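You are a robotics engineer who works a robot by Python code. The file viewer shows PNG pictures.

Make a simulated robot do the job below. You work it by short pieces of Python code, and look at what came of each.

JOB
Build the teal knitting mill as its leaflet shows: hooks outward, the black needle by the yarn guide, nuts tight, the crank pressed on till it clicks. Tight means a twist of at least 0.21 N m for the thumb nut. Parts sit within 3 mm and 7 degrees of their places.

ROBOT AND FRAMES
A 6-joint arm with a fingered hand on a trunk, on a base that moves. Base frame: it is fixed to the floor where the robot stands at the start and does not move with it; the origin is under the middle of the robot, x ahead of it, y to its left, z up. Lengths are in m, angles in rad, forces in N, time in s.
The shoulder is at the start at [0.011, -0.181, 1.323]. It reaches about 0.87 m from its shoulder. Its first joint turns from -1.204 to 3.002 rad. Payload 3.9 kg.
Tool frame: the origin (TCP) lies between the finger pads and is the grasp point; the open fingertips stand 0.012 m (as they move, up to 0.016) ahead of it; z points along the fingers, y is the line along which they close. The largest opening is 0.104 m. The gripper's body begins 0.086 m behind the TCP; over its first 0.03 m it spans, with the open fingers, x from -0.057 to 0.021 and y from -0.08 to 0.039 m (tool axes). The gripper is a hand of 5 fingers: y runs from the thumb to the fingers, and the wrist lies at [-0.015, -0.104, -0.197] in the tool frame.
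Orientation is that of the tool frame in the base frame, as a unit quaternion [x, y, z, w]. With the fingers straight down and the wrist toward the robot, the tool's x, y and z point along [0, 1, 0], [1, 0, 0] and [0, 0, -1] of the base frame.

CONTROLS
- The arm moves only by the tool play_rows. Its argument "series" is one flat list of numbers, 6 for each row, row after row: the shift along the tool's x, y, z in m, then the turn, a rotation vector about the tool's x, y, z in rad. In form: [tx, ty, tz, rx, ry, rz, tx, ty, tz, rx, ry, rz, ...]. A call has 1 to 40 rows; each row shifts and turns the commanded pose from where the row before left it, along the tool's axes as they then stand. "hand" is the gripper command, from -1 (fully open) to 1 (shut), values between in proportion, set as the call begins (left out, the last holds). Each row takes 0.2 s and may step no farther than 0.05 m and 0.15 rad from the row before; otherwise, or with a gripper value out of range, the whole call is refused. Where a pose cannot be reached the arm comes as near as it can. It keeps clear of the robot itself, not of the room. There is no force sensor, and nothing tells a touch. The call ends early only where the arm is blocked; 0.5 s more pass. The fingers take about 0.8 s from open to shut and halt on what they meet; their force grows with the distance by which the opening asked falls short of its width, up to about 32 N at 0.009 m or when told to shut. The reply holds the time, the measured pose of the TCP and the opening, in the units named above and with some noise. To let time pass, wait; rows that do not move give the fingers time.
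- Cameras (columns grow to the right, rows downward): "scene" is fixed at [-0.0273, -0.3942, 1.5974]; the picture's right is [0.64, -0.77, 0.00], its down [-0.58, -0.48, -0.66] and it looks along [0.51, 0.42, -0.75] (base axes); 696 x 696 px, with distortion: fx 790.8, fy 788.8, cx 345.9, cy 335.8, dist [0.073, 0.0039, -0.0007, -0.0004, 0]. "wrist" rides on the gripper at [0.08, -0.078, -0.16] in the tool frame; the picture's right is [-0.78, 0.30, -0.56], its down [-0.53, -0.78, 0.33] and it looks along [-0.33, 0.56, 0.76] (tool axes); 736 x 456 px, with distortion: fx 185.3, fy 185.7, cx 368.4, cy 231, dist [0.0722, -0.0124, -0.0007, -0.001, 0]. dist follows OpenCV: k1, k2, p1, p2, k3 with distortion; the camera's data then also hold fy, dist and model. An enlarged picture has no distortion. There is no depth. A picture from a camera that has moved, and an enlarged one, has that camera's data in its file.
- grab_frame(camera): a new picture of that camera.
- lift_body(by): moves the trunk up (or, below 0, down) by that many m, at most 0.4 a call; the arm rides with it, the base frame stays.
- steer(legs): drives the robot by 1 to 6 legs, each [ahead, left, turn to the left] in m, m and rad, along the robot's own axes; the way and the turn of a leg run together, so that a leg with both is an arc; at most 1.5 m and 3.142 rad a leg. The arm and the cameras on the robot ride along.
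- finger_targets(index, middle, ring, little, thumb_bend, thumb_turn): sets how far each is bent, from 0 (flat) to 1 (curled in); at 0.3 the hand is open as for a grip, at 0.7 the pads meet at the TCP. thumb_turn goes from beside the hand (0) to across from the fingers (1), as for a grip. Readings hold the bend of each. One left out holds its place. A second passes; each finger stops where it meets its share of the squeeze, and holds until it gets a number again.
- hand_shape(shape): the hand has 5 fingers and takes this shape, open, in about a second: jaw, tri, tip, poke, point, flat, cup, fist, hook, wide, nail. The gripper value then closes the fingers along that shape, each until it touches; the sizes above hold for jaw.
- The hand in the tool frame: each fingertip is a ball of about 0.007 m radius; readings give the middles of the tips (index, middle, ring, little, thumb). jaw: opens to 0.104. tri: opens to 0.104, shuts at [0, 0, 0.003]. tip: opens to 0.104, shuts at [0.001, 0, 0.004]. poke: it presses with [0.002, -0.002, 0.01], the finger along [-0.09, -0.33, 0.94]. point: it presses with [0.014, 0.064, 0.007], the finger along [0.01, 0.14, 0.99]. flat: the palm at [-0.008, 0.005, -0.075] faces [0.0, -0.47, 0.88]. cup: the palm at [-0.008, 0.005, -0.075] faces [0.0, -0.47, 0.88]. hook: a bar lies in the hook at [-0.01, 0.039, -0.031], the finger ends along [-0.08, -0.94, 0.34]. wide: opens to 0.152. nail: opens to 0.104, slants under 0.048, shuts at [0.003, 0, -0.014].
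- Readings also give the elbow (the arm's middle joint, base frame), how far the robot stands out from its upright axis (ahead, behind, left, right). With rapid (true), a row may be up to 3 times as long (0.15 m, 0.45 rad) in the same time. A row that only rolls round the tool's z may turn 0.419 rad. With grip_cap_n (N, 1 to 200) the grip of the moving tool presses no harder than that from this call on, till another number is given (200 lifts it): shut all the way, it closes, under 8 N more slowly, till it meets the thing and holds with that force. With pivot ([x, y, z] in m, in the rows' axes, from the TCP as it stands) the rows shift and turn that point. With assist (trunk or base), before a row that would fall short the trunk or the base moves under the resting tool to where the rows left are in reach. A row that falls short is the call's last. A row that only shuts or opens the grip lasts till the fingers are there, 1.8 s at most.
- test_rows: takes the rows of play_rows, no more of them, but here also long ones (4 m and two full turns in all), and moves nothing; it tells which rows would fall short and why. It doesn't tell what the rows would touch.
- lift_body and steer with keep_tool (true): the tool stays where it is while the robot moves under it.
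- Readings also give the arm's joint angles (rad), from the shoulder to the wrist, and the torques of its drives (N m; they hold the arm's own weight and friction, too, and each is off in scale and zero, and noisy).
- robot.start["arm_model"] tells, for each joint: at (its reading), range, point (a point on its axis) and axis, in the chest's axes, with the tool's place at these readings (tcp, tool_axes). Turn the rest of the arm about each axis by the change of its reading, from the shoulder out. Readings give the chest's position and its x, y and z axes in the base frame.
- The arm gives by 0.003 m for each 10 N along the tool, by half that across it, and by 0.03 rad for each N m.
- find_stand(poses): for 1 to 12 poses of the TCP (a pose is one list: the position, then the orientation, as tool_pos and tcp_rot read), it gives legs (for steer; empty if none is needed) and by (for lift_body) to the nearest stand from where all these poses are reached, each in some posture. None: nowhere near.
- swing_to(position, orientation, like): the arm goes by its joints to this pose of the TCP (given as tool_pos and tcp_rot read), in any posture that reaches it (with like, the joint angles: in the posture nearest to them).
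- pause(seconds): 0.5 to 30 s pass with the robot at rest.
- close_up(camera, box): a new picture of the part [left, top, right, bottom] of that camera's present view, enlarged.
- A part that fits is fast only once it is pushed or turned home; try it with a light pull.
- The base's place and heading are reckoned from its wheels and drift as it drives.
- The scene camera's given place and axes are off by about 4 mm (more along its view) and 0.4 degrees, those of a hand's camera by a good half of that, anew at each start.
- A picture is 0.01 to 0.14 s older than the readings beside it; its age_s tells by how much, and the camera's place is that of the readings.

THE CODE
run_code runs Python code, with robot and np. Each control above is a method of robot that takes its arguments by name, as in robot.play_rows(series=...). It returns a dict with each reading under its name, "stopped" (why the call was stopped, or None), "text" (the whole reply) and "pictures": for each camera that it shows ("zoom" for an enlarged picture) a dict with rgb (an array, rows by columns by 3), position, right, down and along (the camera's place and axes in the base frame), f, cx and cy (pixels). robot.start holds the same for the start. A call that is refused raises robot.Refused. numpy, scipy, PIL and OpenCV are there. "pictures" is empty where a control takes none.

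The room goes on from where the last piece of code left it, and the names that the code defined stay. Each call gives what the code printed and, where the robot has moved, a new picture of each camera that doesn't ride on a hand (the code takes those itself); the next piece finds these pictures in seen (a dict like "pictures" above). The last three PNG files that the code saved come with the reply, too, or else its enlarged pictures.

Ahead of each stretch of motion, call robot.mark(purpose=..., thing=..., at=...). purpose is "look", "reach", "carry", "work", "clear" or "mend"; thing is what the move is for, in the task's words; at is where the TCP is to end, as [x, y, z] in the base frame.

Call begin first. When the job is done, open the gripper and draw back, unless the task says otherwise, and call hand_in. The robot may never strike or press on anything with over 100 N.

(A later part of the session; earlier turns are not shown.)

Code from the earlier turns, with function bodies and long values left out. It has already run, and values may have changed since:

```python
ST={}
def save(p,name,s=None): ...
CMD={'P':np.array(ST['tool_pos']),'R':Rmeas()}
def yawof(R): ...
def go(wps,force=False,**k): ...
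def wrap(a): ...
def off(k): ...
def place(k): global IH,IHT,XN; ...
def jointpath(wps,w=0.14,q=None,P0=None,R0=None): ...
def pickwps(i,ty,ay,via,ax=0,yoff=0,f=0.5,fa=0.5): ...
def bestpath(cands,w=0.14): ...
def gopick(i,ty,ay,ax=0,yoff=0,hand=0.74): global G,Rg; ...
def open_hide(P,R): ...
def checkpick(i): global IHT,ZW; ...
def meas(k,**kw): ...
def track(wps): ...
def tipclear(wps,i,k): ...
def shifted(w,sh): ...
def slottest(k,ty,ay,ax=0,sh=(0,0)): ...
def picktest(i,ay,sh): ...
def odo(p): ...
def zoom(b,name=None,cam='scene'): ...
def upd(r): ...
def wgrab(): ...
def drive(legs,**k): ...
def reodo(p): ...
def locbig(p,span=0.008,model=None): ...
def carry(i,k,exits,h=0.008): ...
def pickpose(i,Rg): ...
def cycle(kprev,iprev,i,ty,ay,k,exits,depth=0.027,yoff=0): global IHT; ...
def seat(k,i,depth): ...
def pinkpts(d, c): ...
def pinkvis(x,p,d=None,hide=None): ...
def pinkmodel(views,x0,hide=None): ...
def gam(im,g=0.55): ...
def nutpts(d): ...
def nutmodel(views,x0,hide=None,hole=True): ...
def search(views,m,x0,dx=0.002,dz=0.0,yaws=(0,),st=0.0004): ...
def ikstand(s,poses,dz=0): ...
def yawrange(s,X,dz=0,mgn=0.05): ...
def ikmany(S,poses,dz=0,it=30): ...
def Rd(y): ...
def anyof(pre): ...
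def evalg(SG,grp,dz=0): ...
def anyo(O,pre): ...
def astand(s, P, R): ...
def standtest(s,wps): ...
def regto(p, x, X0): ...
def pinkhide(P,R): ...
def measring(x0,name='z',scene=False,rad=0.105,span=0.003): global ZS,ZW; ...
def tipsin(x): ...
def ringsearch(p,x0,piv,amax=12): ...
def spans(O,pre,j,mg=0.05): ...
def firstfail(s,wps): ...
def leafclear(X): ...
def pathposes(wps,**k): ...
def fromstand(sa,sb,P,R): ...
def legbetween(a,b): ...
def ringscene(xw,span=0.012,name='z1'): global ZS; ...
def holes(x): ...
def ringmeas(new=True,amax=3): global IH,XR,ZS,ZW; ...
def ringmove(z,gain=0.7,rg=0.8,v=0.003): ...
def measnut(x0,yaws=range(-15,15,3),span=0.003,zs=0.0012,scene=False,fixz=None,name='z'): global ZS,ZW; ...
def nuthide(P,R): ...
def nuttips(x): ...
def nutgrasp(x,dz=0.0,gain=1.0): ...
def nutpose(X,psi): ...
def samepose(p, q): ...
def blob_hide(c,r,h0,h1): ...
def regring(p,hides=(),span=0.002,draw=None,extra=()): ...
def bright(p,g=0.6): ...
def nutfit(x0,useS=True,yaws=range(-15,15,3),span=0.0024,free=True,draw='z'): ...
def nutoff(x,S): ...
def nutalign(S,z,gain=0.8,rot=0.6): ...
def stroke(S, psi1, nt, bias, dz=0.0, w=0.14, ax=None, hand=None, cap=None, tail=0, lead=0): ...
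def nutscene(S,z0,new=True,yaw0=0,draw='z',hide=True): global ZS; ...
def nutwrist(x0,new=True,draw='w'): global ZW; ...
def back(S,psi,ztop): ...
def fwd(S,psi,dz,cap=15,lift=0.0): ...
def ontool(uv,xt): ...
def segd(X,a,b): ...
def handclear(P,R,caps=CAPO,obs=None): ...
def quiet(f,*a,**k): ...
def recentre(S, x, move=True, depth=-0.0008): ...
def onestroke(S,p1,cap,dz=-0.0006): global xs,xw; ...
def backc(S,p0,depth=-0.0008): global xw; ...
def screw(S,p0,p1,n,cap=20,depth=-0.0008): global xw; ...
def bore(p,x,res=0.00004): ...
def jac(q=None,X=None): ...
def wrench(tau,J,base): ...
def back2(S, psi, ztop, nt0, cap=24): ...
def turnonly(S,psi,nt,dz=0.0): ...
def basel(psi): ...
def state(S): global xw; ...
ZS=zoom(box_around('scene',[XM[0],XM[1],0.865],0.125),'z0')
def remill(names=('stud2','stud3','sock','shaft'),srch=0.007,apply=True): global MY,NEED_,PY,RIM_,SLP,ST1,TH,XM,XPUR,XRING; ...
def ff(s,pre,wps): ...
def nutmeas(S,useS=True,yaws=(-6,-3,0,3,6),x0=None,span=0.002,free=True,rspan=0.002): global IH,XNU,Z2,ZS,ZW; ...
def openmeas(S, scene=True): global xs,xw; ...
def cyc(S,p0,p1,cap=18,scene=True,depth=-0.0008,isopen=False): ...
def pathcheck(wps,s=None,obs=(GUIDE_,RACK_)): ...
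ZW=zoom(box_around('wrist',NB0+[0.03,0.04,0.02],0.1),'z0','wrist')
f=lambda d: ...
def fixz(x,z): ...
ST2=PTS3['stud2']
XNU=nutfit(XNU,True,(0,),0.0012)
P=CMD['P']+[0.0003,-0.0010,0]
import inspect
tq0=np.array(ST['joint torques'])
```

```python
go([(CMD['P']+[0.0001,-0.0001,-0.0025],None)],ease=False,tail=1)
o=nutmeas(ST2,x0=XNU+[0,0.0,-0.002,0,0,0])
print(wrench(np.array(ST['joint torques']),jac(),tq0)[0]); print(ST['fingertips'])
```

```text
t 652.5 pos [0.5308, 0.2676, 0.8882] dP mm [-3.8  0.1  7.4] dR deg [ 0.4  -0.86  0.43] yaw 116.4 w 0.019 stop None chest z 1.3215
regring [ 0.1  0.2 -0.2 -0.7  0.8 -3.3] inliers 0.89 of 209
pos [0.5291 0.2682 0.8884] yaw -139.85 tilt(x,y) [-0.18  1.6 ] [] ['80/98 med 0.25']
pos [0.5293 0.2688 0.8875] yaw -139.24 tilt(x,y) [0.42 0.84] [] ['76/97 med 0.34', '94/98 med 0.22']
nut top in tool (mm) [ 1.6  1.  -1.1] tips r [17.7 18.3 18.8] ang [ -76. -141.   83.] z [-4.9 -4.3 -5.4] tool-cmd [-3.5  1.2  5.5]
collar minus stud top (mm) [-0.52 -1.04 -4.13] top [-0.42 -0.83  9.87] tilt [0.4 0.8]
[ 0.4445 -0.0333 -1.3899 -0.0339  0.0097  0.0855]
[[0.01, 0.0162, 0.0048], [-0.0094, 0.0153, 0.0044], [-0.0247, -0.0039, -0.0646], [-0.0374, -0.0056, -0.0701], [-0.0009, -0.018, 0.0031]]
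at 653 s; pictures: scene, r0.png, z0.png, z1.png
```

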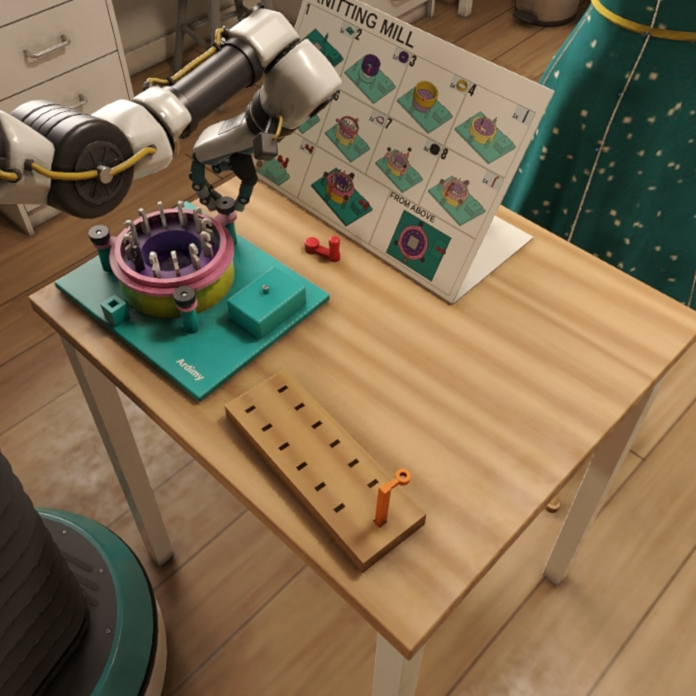

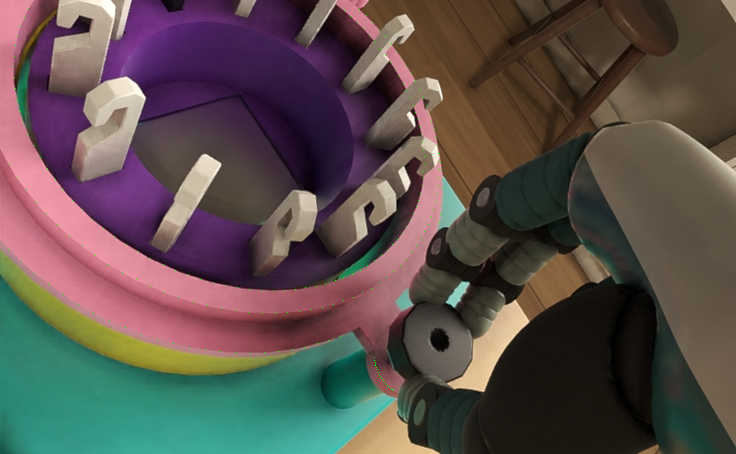

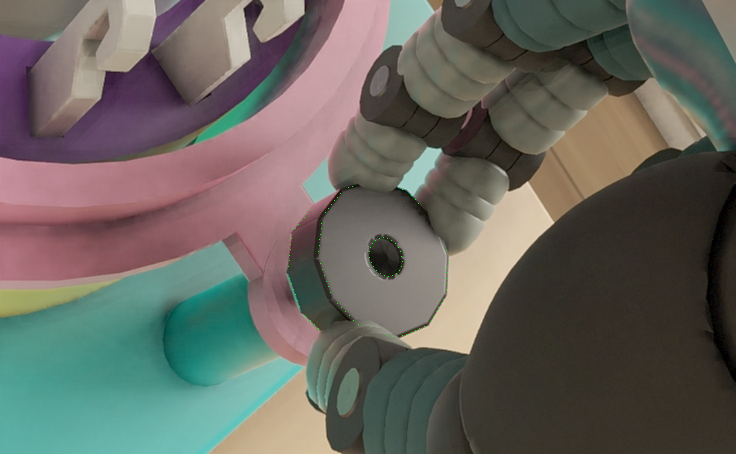

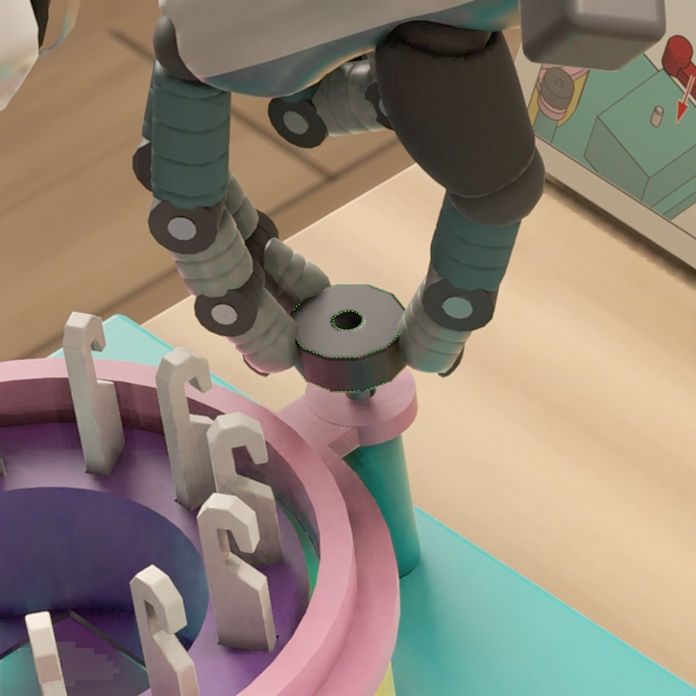

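```python
go([(CMD['P']+[0.0003,0.0005,-0.003],None)],ease=False,tail=1)
o=nutmeas(ST2,x0=XNU+[0,0.0005,-0.0028,0,0,0])
print(wrench(np.array(ST['joint torques']),jac(),tq0)[0]); print(ST['fingertips'])
```

```text
t 653.0 pos [0.5311, 0.2691, 0.8846] dP mm [-3.8  1.1  6.8] dR deg [ 0.24 -0.66  0.44] yaw 116.4 w 0.019 stop None chest z 1.3215
regring [ 0.   1.9 -1.9 -1.1  0.2 -0. ] inliers 0.91 of 187
pos [0.5295 0.269  0.8852] yaw -139.40 tilt(x,y) [-0.31  1.73] [] ['84/100 med 0.27']
pos [0.53   0.27   0.8835] yaw -139.03 tilt(x,y) [0.14 0.73] [] ['72/91 med 0.48', '89/94 med 0.22']
nut top in tool (mm) [ 1.1  1.2 -0.4] tips r [16.8 17.9 19. ] ang [ -76. -141.   82.] z [-3.2 -3.8 -4.8] tool-cmd [-3.4  1.5  5.2]
collar minus stud top (mm) [ 0.2   0.19 -8.05] top [0.24 0.37 5.94] tilt [0.1 0.7]
[ 0.4831  0.4986 -0.8323 -0.0419  0.0064 -0.0158]
[[0.0091, 0.0157, 0.0038], [-0.0094, 0.0153, 0.0044], [-0.0247, -0.0039, -0.0646], [-0.0374, -0.0056, -0.0701], [-0.0009, -0.018, 0.0031]]
at 653 s; pictures: scene, r0.png, z0.png, z1.png
```

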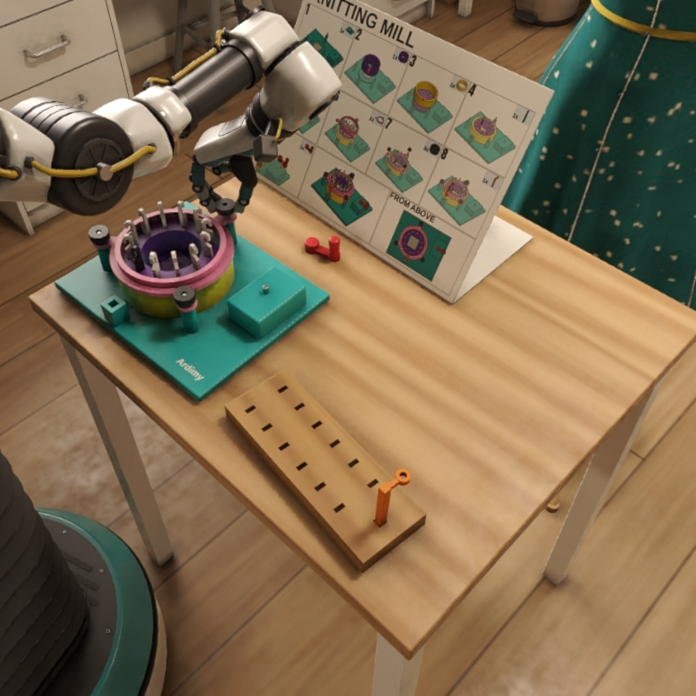

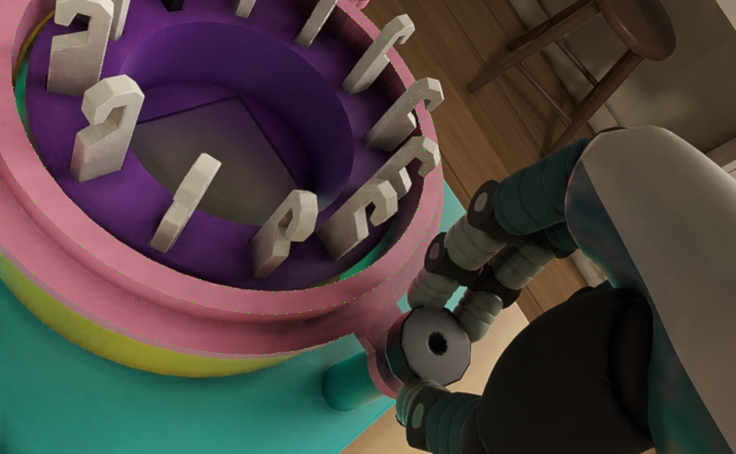

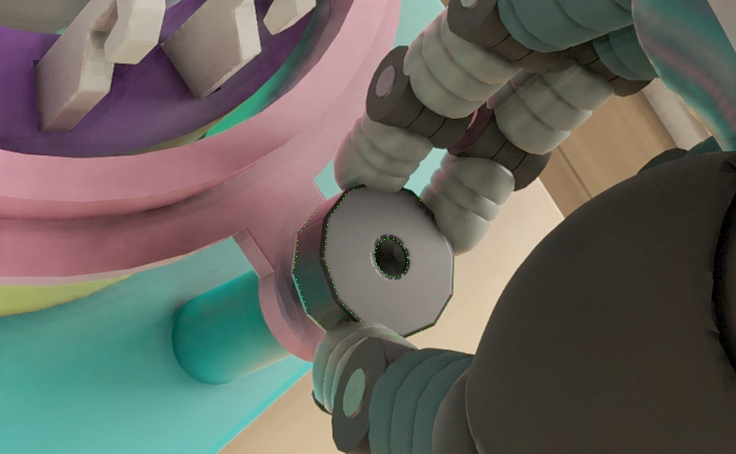

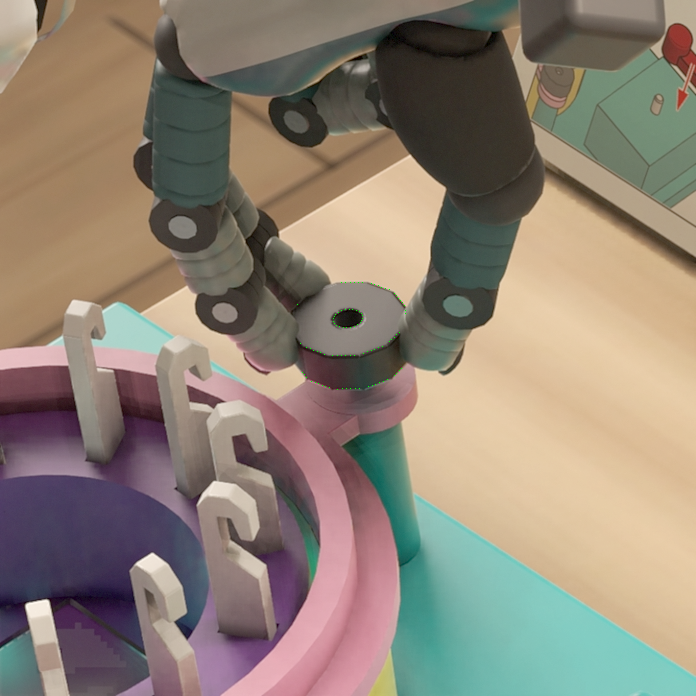

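```python
CMD['P']=CMD['P']+np.array([-0.0034,0.0016,0.0050])
robot.mark(purpose='work',thing='thumb nut',at=[float(ST2[0]),float(ST2[1]),0.881])
go([(CMD['P']+[0,0,-0.0016],None)],ease=False,tail=1)
o=nutmeas(ST2,x0=XNU+[0,0,-0.0003,0,0,0])
print(wrench(np.array(ST['joint torques']),jac(),tq0)[0]); print(ST['fingertips'])
```

```text
t 653.8 pos [0.5315, 0.2693, 0.8842] dP mm [ 0.  -0.3  3. ] dR deg [ 0.2  -1.02  0.43] yaw 116.4 w 0.0184 stop None chest z 1.3215
regring [-0.   1.9 -1.8 -1.1  0.2 -0. ] inliers 0.88 of 182
pos [0.5296 0.269  0.8849] yaw -141.65 tilt(x,y) [0.32 1.64] [] ['76/90 med 0.23']
pos [0.5299 0.2698 0.8837] yaw -141.44 tilt(x,y) [0.14 0.81] [] ['71/89 med 0.36', '88/92 med 0.24']
nut top in tool (mm) [ 1.6  1.1 -0.8] tips r [16.6 18.2 18.7] ang [ -75. -139.   82.] z [-3.6 -4.2 -4.5] tool-cmd [0.3 0.  1.5]
collar minus stud top (mm) [ 0.12  0.02 -7.94] top [0.16 0.22 6.06] tilt [0.1 0.8]
[ 0.5206  1.3829 -3.0289 -0.0275  0.0088  0.0322]
[[0.0091, 0.0157, 0.0038], [-0.0094, 0.0153, 0.0044], [-0.0247, -0.0039, -0.0646], [-0.0374, -0.0056, -0.0701], [0.0002, -0.0178, 0.0024]]
at 654 s; pictures: scene, r0.png, z0.png, z1.png
```

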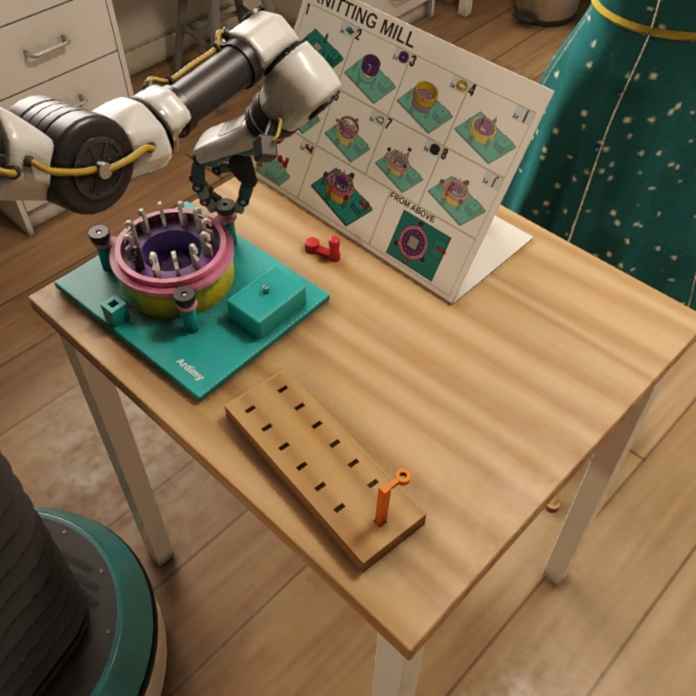

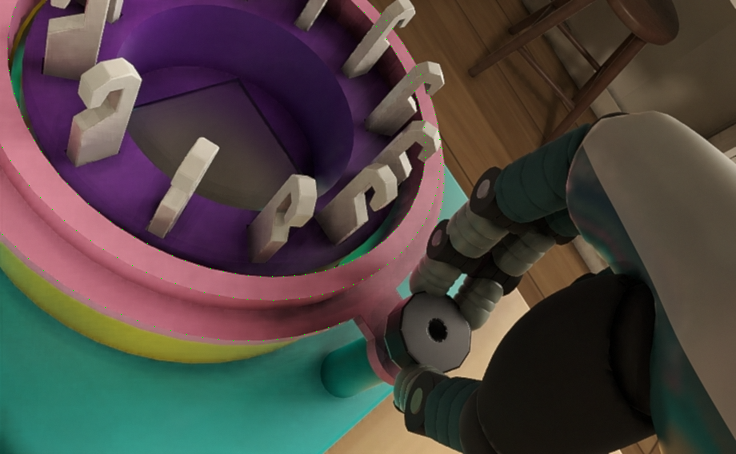

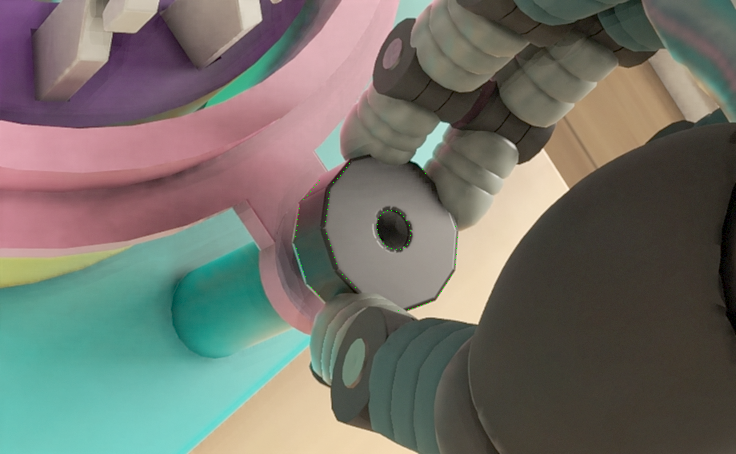

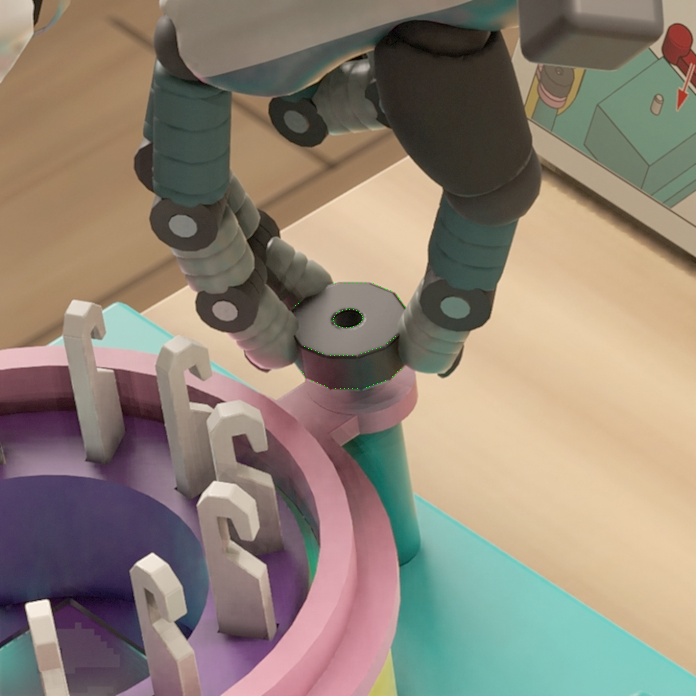

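```python
NB_=np.zeros(3); xs=np.r_[ST2[:2],0.8838,0,0,XNU[5]]
y0_=yawof(CMD['R'])
stroke(ST2,33,np.array([0.0014,0.001,0]),NB_,dz=-0.0002)
xs[5]-=np.radians(y0_-33); y1_=xs[5]; xw=nutwrist(xs); print('lag',np.degrees(xw[5]-y1_)); xs[5]=xw[5]
NTL=np.array([0.0004,0.0002,-0.0008]); RUN=dict(n=1,turn=y0_-33-np.degrees(xw[5]-y1_),tq=[np.array(ST['joint torques'])],open=[]); BORE=[]
print(RUN,ST['fingertips'])
```

```text
t 656.5 pos [0.5314, 0.2672, 0.8848] dP mm [ 1.7 -0.7  3.8] dR deg [ 0.07 -0.87  0.7 ] yaw 33.7 w 0.019 stop None chest z 1.3224
nut top in tool (mm) [ 1.9  1.1 -1.6] tips r [16.6 17.2 19. ] ang [ -77. -139.   84.] z [-4.3 -4.2 -5.1] tool-cmd [ 2.  -1.2  2.5]
wrist: z 0.8853 yaw 136.0 off [ 1.6 -0.8] tilt [ 1.2 -0.7]
lag 360.4079292277843
{'n': 1, 'turn': np.float64(-277.46980098386535), 'tq': [array([10.22,  0.79,  0.16,  6.73,  0.25,  0.3 ,  0.12])], 'open': []} [[0.0091, 0.0157, 0.0038], [-0.0084, 0.0145, 0.0037], [-0.0247, -0.0039, -0.0646], [-0.0374, -0.0056, -0.0701], [-0.0001, -0.0181, 0.002]]
at 657 s; pictures: scene, w0.png
```

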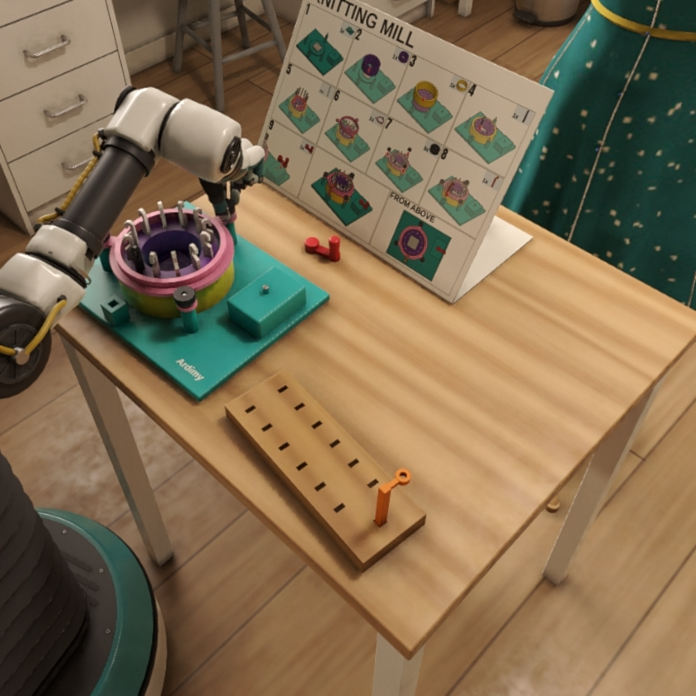

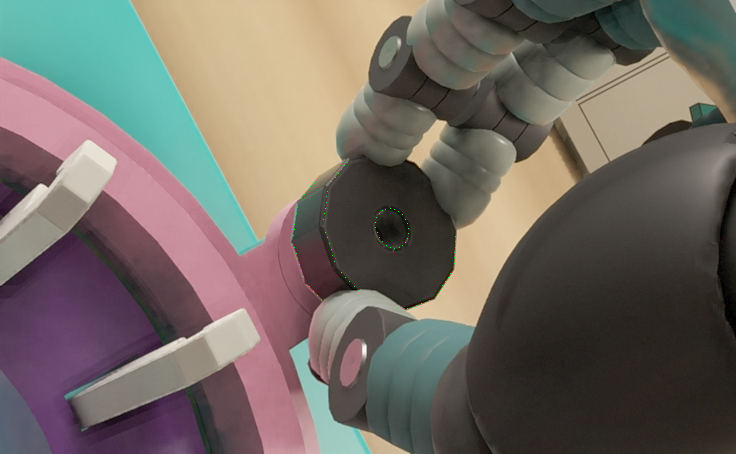

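```python
RUN['turn']=82.5
for i in range(3):
    tx,T=cyc(ST2,116,33,cap=18)
    if tx<-3.5 or T<-0.12: break
```

```text
open: z 0.88368 (-0.12) off [-0.1  0. ] turned 83 lag -0.4 nut in tool [ 0.9 -0.7 -1.3]
#2 t 663 Tz -0.04 F [-5.3 -1.  -1.3] dyaw 0.31 tips x [ 7.9 -9.   0.6]
  open: z 0.88345 (+0.01) off [-0.1  0. ] turned 161 lag 4.9 nut in tool [ 0.6  0.5 -2.1]
#3 t 670 Tz 0.04 F [-2.1 -1.3 -2.2] dyaw 0.35 tips x [ 9.2 -9.3  0. ]
  open: z 0.88323 (+0.01) off [-0.  0.] turned 240 lag 3.7 nut in tool [ 0.6  0.5 -1.3]
#4 t 678 Tz -0.02 F [2.3 2.8 1.3] dyaw 0.30 tips x [ 8.5 -9.7  0.2]
at 678 s; pictures: scene, z0.png, w0.png
```

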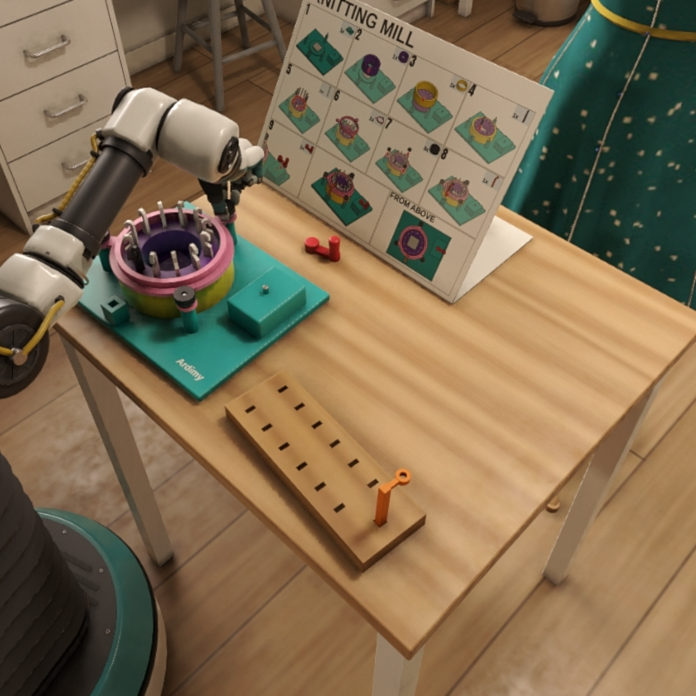

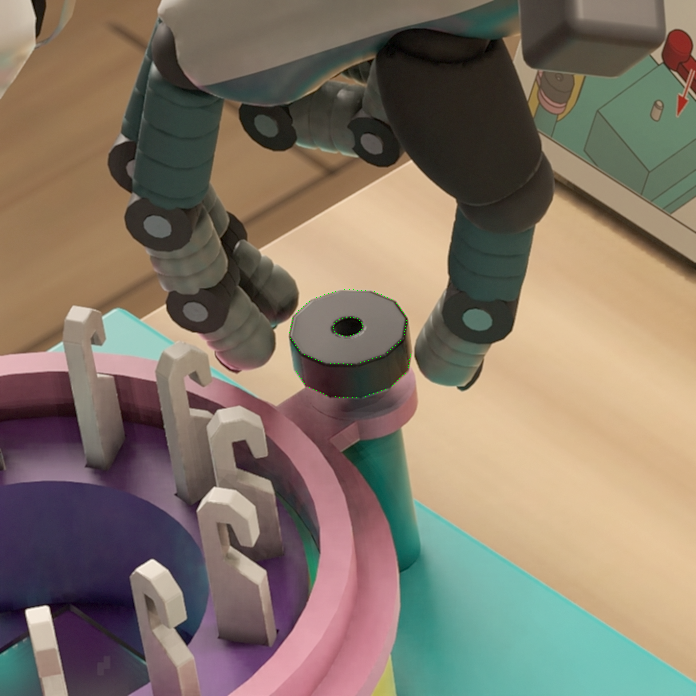

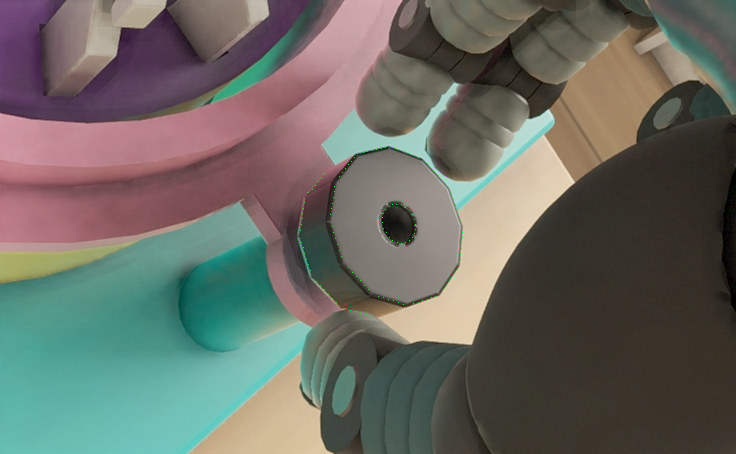

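```python
for i in range(7):
    tx,T=cyc(ST2,116,33,cap=18)
    if tx<-3.5 or T<-0.12: break
```

```text
open: z 0.88302 (+0.02) off [-0.1  0.1] turned 323 lag 0.8 nut in tool [ 0.9  0.  -2.1]
#5 t 685 Tz -0.00 F [1.3 2.1 0.2] dyaw 0.31 tips x [ 9.  -8.9 -0.7]
  open: z 0.88280 (+0.01) off [-0.1  0.1] turned 403 lag 2.3 nut in tool [ 0.8 -0.6 -1. ]
#6 t 692 Tz 0.00 F [ 1.3 -1.  -0.6] dyaw 0.46 tips x [ 8.  -7.7 -0.9]
  open: z 0.88257 (+0.00) off [-0.1  0. ] turned 487 lag -0.7 nut in tool [ 0.3  0.2 -1.7]
#7 t 699 Tz -0.01 F [-3.   2.1  1.1] dyaw 0.45 tips x [ 9.2 -8.   0. ]
  open: z 0.88236 (+0.02) off [-0.1  0.1] turned 566 lag 3.9 nut in tool [ 0.4 -0.1 -0.5]
#8 t 706 Tz -0.01 F [-1.   0.8  1.3] dyaw 0.21 tips x [ 9.  -9.9  1.1]
  open: z 0.88214 (+0.01) off [-0.  0.] turned 646 lag 3.3 nut in tool [ 0.2  0.3 -2.1]
#9 t 713 Tz 0.01 F [-2.1  2.1  1.6] dyaw 0.31 tips x [  8.5 -10.6  -1. ]
  open: z 0.88193 (+0.03) off [-0.1  0.1] turned 726 lag 3.0 nut in tool [ 0.6  0.4 -1.1]
#10 t 722 Tz 0.04 F [1.1 0.3 2.6] dyaw 0.30 tips x [ 7.5 -9.5 -0.5]
  open: z 0.88170 (-0.01) off [-0.1  0.1] turned 810 lag -0.9 nut in tool [ 1.3  0.3 -1.9]
#11 t 730 Tz -0.01 F [ 2.1  2.6 -0.5] dyaw 0.10 tips x [  7.4 -10.2  -2.1]
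at 730 s; pictures: scene, z0.png, w0.png
```

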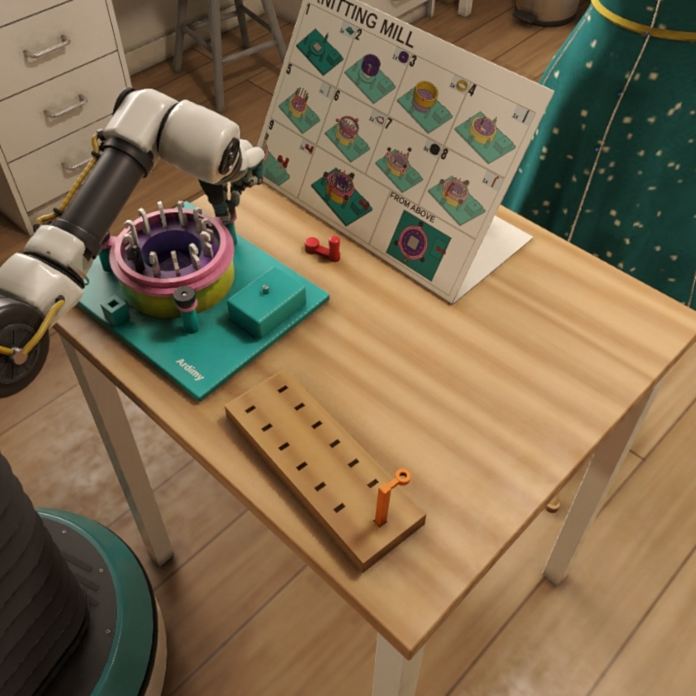

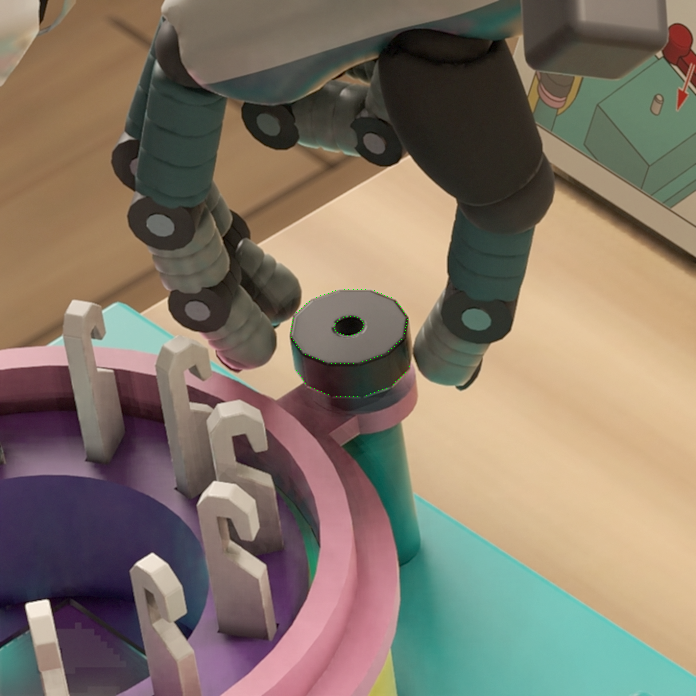

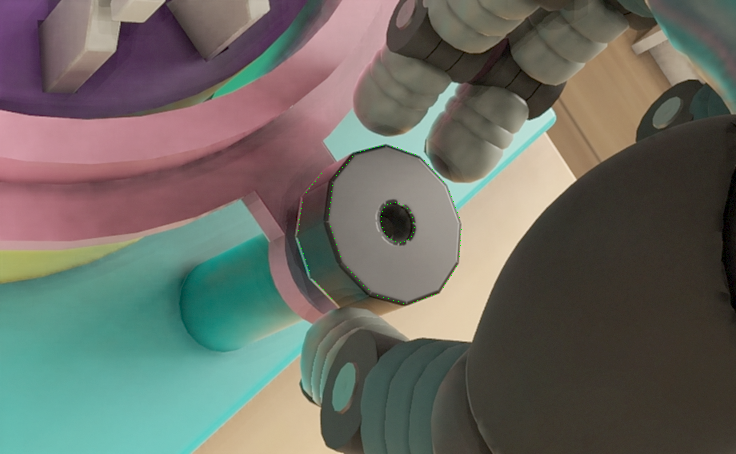

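```python
for i in range(6):
    tx,T=cyc(ST2,116,33,cap=18)
    if tx<-3.5 or T<-0.12: break
print(RUN['turn'])
```

```text
open: z 0.88146 (-0.01) off [-0.1  0.1] turned 894 lag -1.4 nut in tool [ 1.  -0.2 -1.4]
#12 t 737 Tz -0.02 F [1.3 1.1 0.6] dyaw 0.46 tips x [ 7.7 -9.8 -1.5]
  open: z 0.88122 (-0.01) off [-0.1  0.1] turned 980 lag -2.9 nut in tool [ 0.8  0.4 -1. ]
#13 t 744 Tz 0.01 F [-4.2  1.1  0.6] dyaw 0.36 tips x [ 7.9 -8.7 -1.4]
  open: z 0.88099 (+0.00) off [-0.  0.] turned 1058 lag 5.3 nut in tool [ 0.6  1.  -2.3]
#14 t 752 Tz 0.03 F [-0.9  0.3  1.9] dyaw 0.56 tips x [ 9.  -8.7 -0.1]
  open: z 0.88078 (+0.03) off [-0.1  0.1] turned 1138 lag 2.1 nut in tool [ 1.7  0.8 -2.2]
#15 t 760 Tz 0.11 F [1.3 0.  0. ] dyaw 0.30 tips x [  9.1 -10.2  -0.8]
  open: z 0.88055 (-0.01) off [-0.1  0.1] turned 1219 lag 2.6 nut in tool [ 0.8  0.2 -2.6]
#16 t 767 Tz 0.04 F [ 0.7 -2.1 -2.3] dyaw 0.46 tips x [ 9.6 -8.8 -0.4]
  open: z 0.88030 (-0.01) off [-0.1  0.1] turned 1302 lag 0.2 nut in tool [ 1.2  0.5 -0.1]
#17 t 775 Tz -0.04 F [2.1 0.6 1.7] dyaw 0.30 tips x [ 9.1 -8.6 -1. ]
1384.6266770337606
at 775 s; pictures: scene, z0.png, w0.png
```

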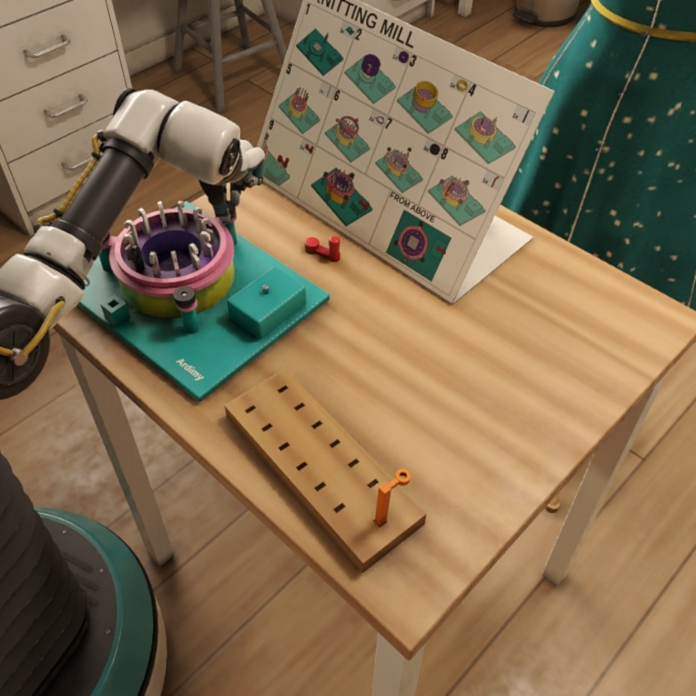

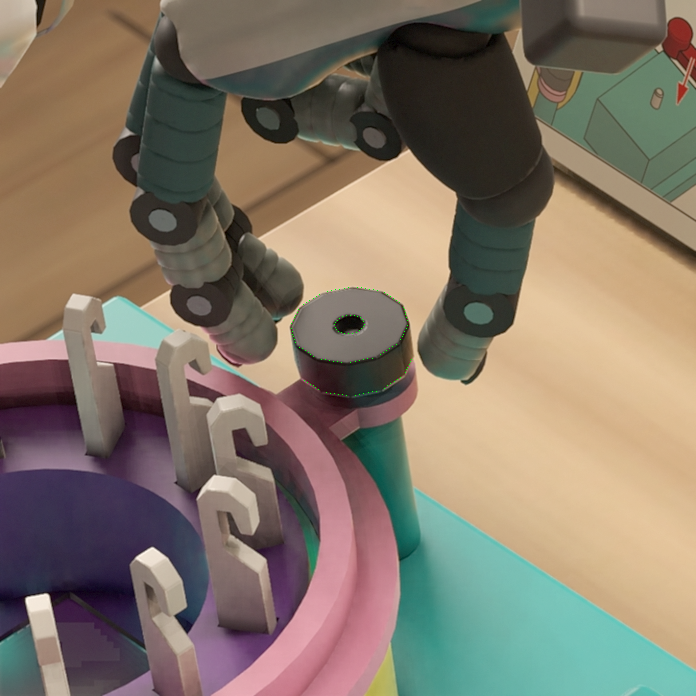

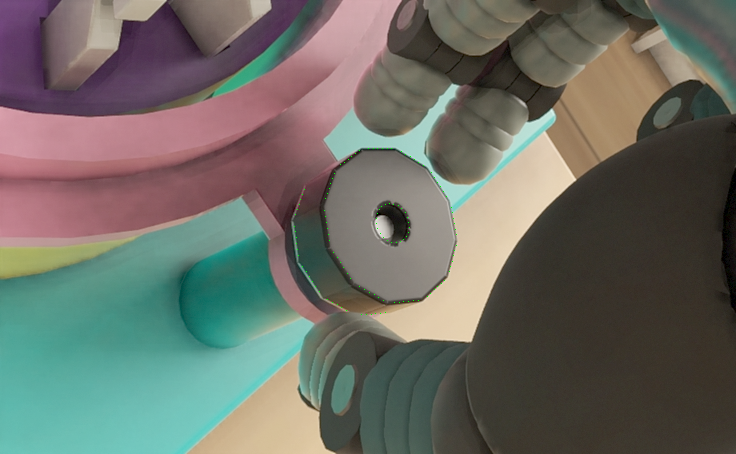

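```python
tx,T=cyc(ST2,116,33,cap=21,depth=-0.0012)
print(RUN['turn'], ST['fingertips'])
y1_=xs[5]; x_=nutwrist(xs); print('lag',wrap(np.degrees(x_[5]-y1_)))
```

```text
open: z 0.88001 (-0.06) off [-0.1  0. ] turned 1387 lag -2.8 nut in tool [-0.1  0.4 -1.8]
#18 t 782 Tz -0.05 F [-3.2  0.6 -0.5] dyaw 0.20 tips x [10.2 -9.9  0.5]
1470.4287661247008 [[0.0102, 0.0139, 0.0036], [-0.0099, 0.0163, 0.0035], [-0.0251, -0.0039, -0.0665], [-0.0367, -0.0065, -0.0703], [0.0005, -0.0173, 0.0025]]
nut top in tool (mm) [-1.2  0.7 -2. ] tips r [17.7 18.2 17.7] ang [-120.  171.   14.] z [-4.5 -4.3 -5.9] tool-cmd [-0.6  0.6  0. ]
wrist: z 0.8800 yaw -166.9 off [ 0.5 -0.7] tilt [-1.1  1.1]
lag 5.020953862509003
at 782 s; pictures: scene, z0.png, w0.png
```

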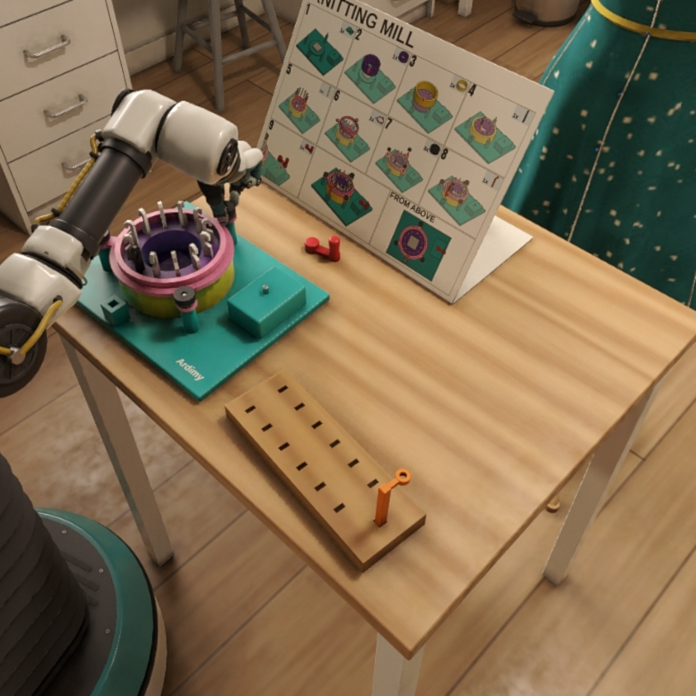

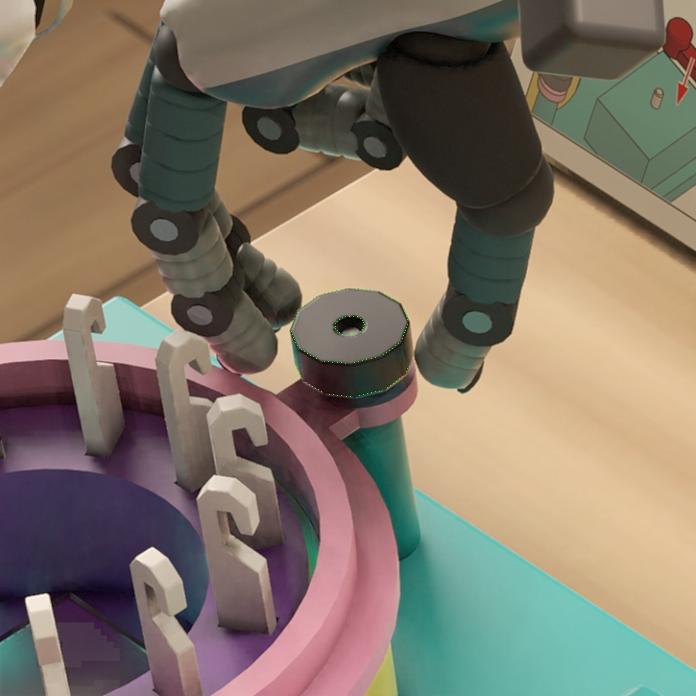

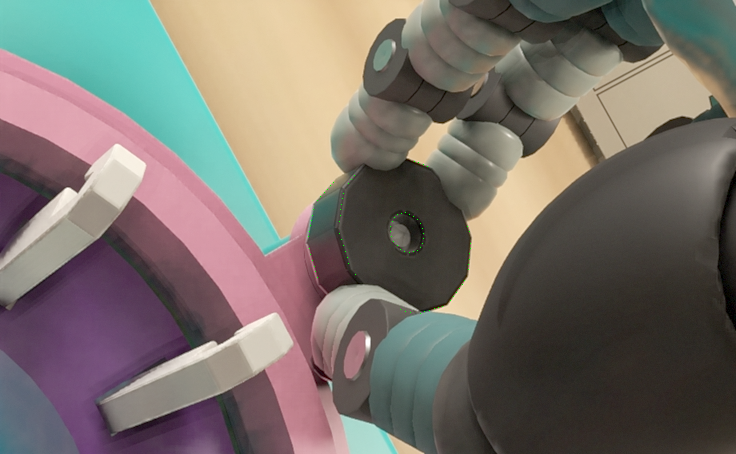

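```python
tx,T=cyc(ST2,106,33,cap=21,depth=-0.0012)
print(RUN['turn'], ST['fingertips'], ST['joint torques'], np.mean(RUN['tq'],0))
y1_=xs[5]; xq=xs.copy(); xq[5]+=np.radians(12); x_=nutwrist(xq); print('lag',wrap(np.degrees(x_[5]-y1_)))
```

```text
open: z 0.87988 (+0.10) off [-0.1  0. ] turned 1465 lag 5.0 nut in tool [-0.5 -0.1 -2.4]
#19 t 789 Tz -0.27 F [-2.4 -0.6 -3.3] dyaw 0.82 tips x [ 9.  -8.4 -3.6]
1538.4431717998345 [[0.009, 0.0128, 0.0044], [-0.0084, 0.0146, 0.0038], [-0.0251, -0.0042, -0.0661], [-0.0366, -0.0059, -0.0704], [-0.0036, -0.0173, 0.0022]] [13.17, 4.44, 0.1, 7.82, -0.85, 1.14, 0.19] [11.4041  1.9718  0.1476  6.8371 -0.2965  0.6924  0.0324]
nut top in tool (mm) [ 0.   0.6 -1.7] tips r [15.5 16.7 17.9] ang [ -72. -137.   85.] z [-5.1 -4.4 -5.4] tool-cmd [ 0.2 -1.   1.7]
wrist: z 0.8809 yaw 140.9 off [ 0.2 -1. ] tilt [ 1.3 -0.4]
lag 20.807656901490645
at 789 s; pictures: scene, z0.png, w0.png
```

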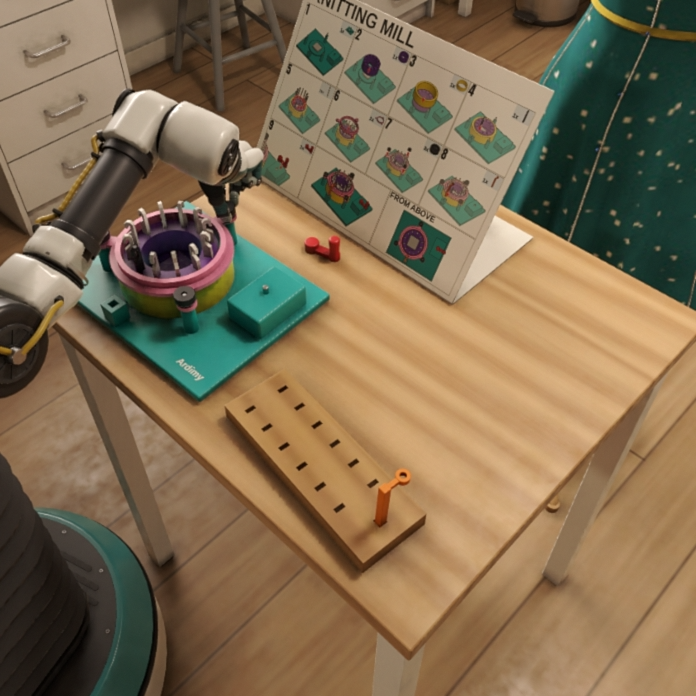

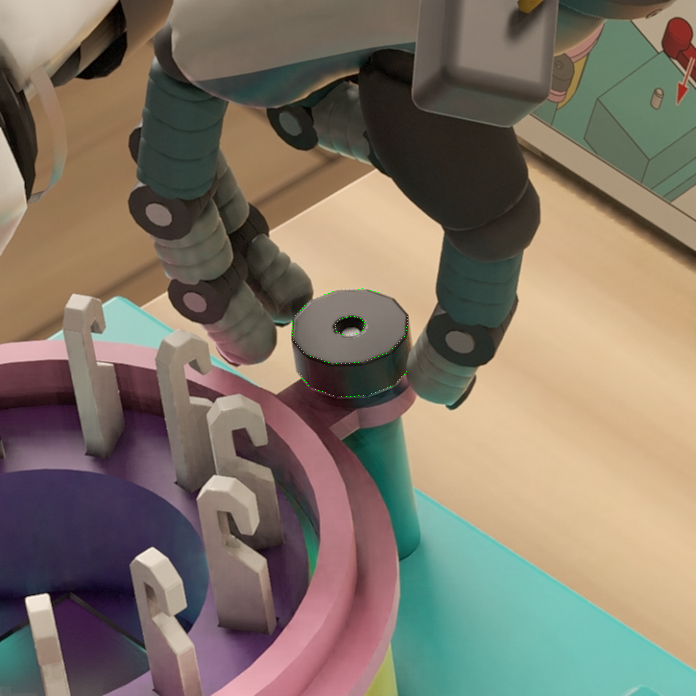

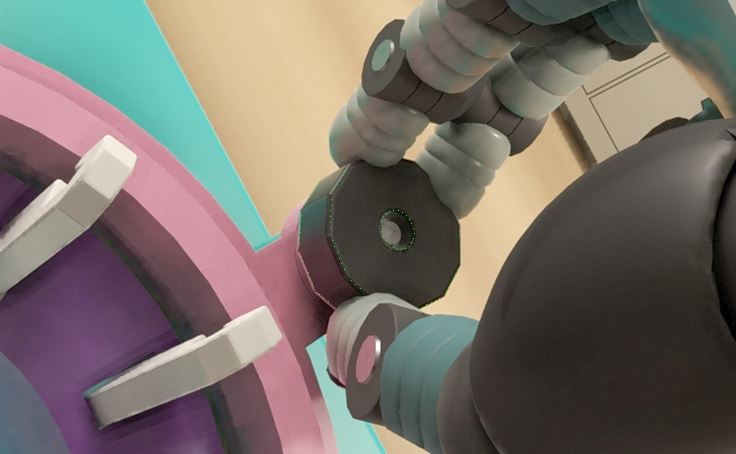

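```python
print(ST['time'],RUN['turn'],RUN['n'])
lag=wrap(np.degrees(x_[5]-y1_)); xs[5]=x_[5]; RUN['turn']-=lag; xs[2]=0.8799
tx,T=cyc(ST2,88,33,cap=21,depth=-0.0014,scene=False)
print(RUN['turn'], ST['fingertips'], ST['joint torques'], np.mean(RUN['tq'],0))
y1_=xs[5]; xq=xs.copy(); xq[5]+=np.radians(30); x_=nutwrist(xq); print('lag',wrap(np.degrees(x_[5]-y1_)))
```

```text
788.6 1538.4431717998345 19
  open:  turned 1516 lag 1.5 nut in tool [ 0.4 -0.4 -1. ]
#20 t 795 Tz -0.41 F [-8.5  1.1 -0.8] dyaw 0.86 tips x [ 9.7 -9.3 -4.7]
1571.1093631103035 [[0.0097, 0.0124, 0.0038], [-0.0093, 0.0173, 0.0046], [-0.025, -0.0049, -0.0651], [-0.037, -0.005, -0.0698], [-0.0047, -0.017, 0.0014]] [13.39, 6.24, 0.15, 7.32, -2.2, 1.75, 0.04] [11.4041  1.9718  0.1476  6.8371 -0.2965  0.6924  0.0324]
nut top in tool (mm) [-2.8  1.5 -1.4] tips r [16.9 17.5 18.3] ang [ -49. -118.   89.] z [-4.  -4.6 -4.5] tool-cmd [-1.8  1.6  0.3]
wrist: z 0.8798 yaw 130.8 off [ 1.1 -0.1] tilt [0.9 0.6]
lag 43.36648525581458
at 795 s; pictures: scene, w0.png
```

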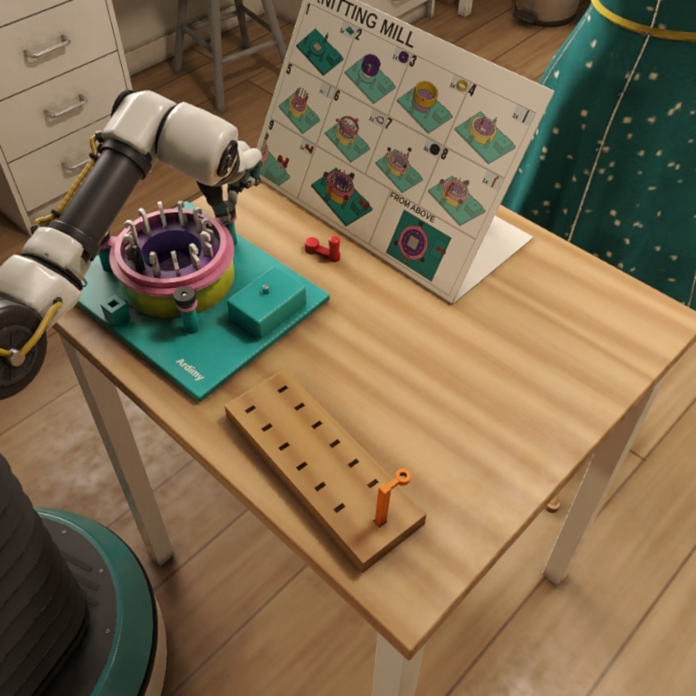

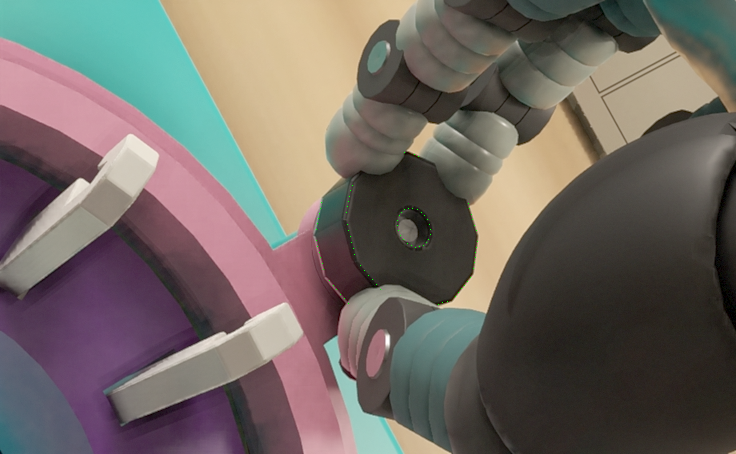

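```python
L=[]
for i in range(16):
    r=robot.grab_frame(camera='wrist')
    if 'joint torques' in r: L.append(r['joint torques'])
print(len(L), r.keys())
if L:
    L=np.array(L); print(L.mean(0),L.std(0))
    w,_,s_=wrench(L.mean(0),jac(),np.mean(RUN['tq'],0)); print(w,_,s_)
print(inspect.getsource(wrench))
print(np.array(RUN['tq']).std(0))
print([round(wrench(t,jac(),np.mean(RUN['tq'],0))[0][5],2) for t in RUN['tq']])
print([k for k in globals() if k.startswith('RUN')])
```

```text
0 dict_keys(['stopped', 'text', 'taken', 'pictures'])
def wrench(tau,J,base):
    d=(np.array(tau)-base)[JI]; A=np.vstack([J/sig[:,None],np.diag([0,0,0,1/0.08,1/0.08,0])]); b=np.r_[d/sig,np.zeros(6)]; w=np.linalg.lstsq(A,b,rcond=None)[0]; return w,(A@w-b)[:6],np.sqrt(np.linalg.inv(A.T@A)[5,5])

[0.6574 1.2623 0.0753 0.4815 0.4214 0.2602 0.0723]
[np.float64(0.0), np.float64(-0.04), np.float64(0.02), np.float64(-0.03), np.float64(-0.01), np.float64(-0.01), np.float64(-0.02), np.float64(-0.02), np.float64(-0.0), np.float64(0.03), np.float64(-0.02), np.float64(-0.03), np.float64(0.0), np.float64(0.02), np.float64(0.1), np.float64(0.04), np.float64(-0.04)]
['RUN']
at 795 s; pictures: none, as the robot has not moved
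```

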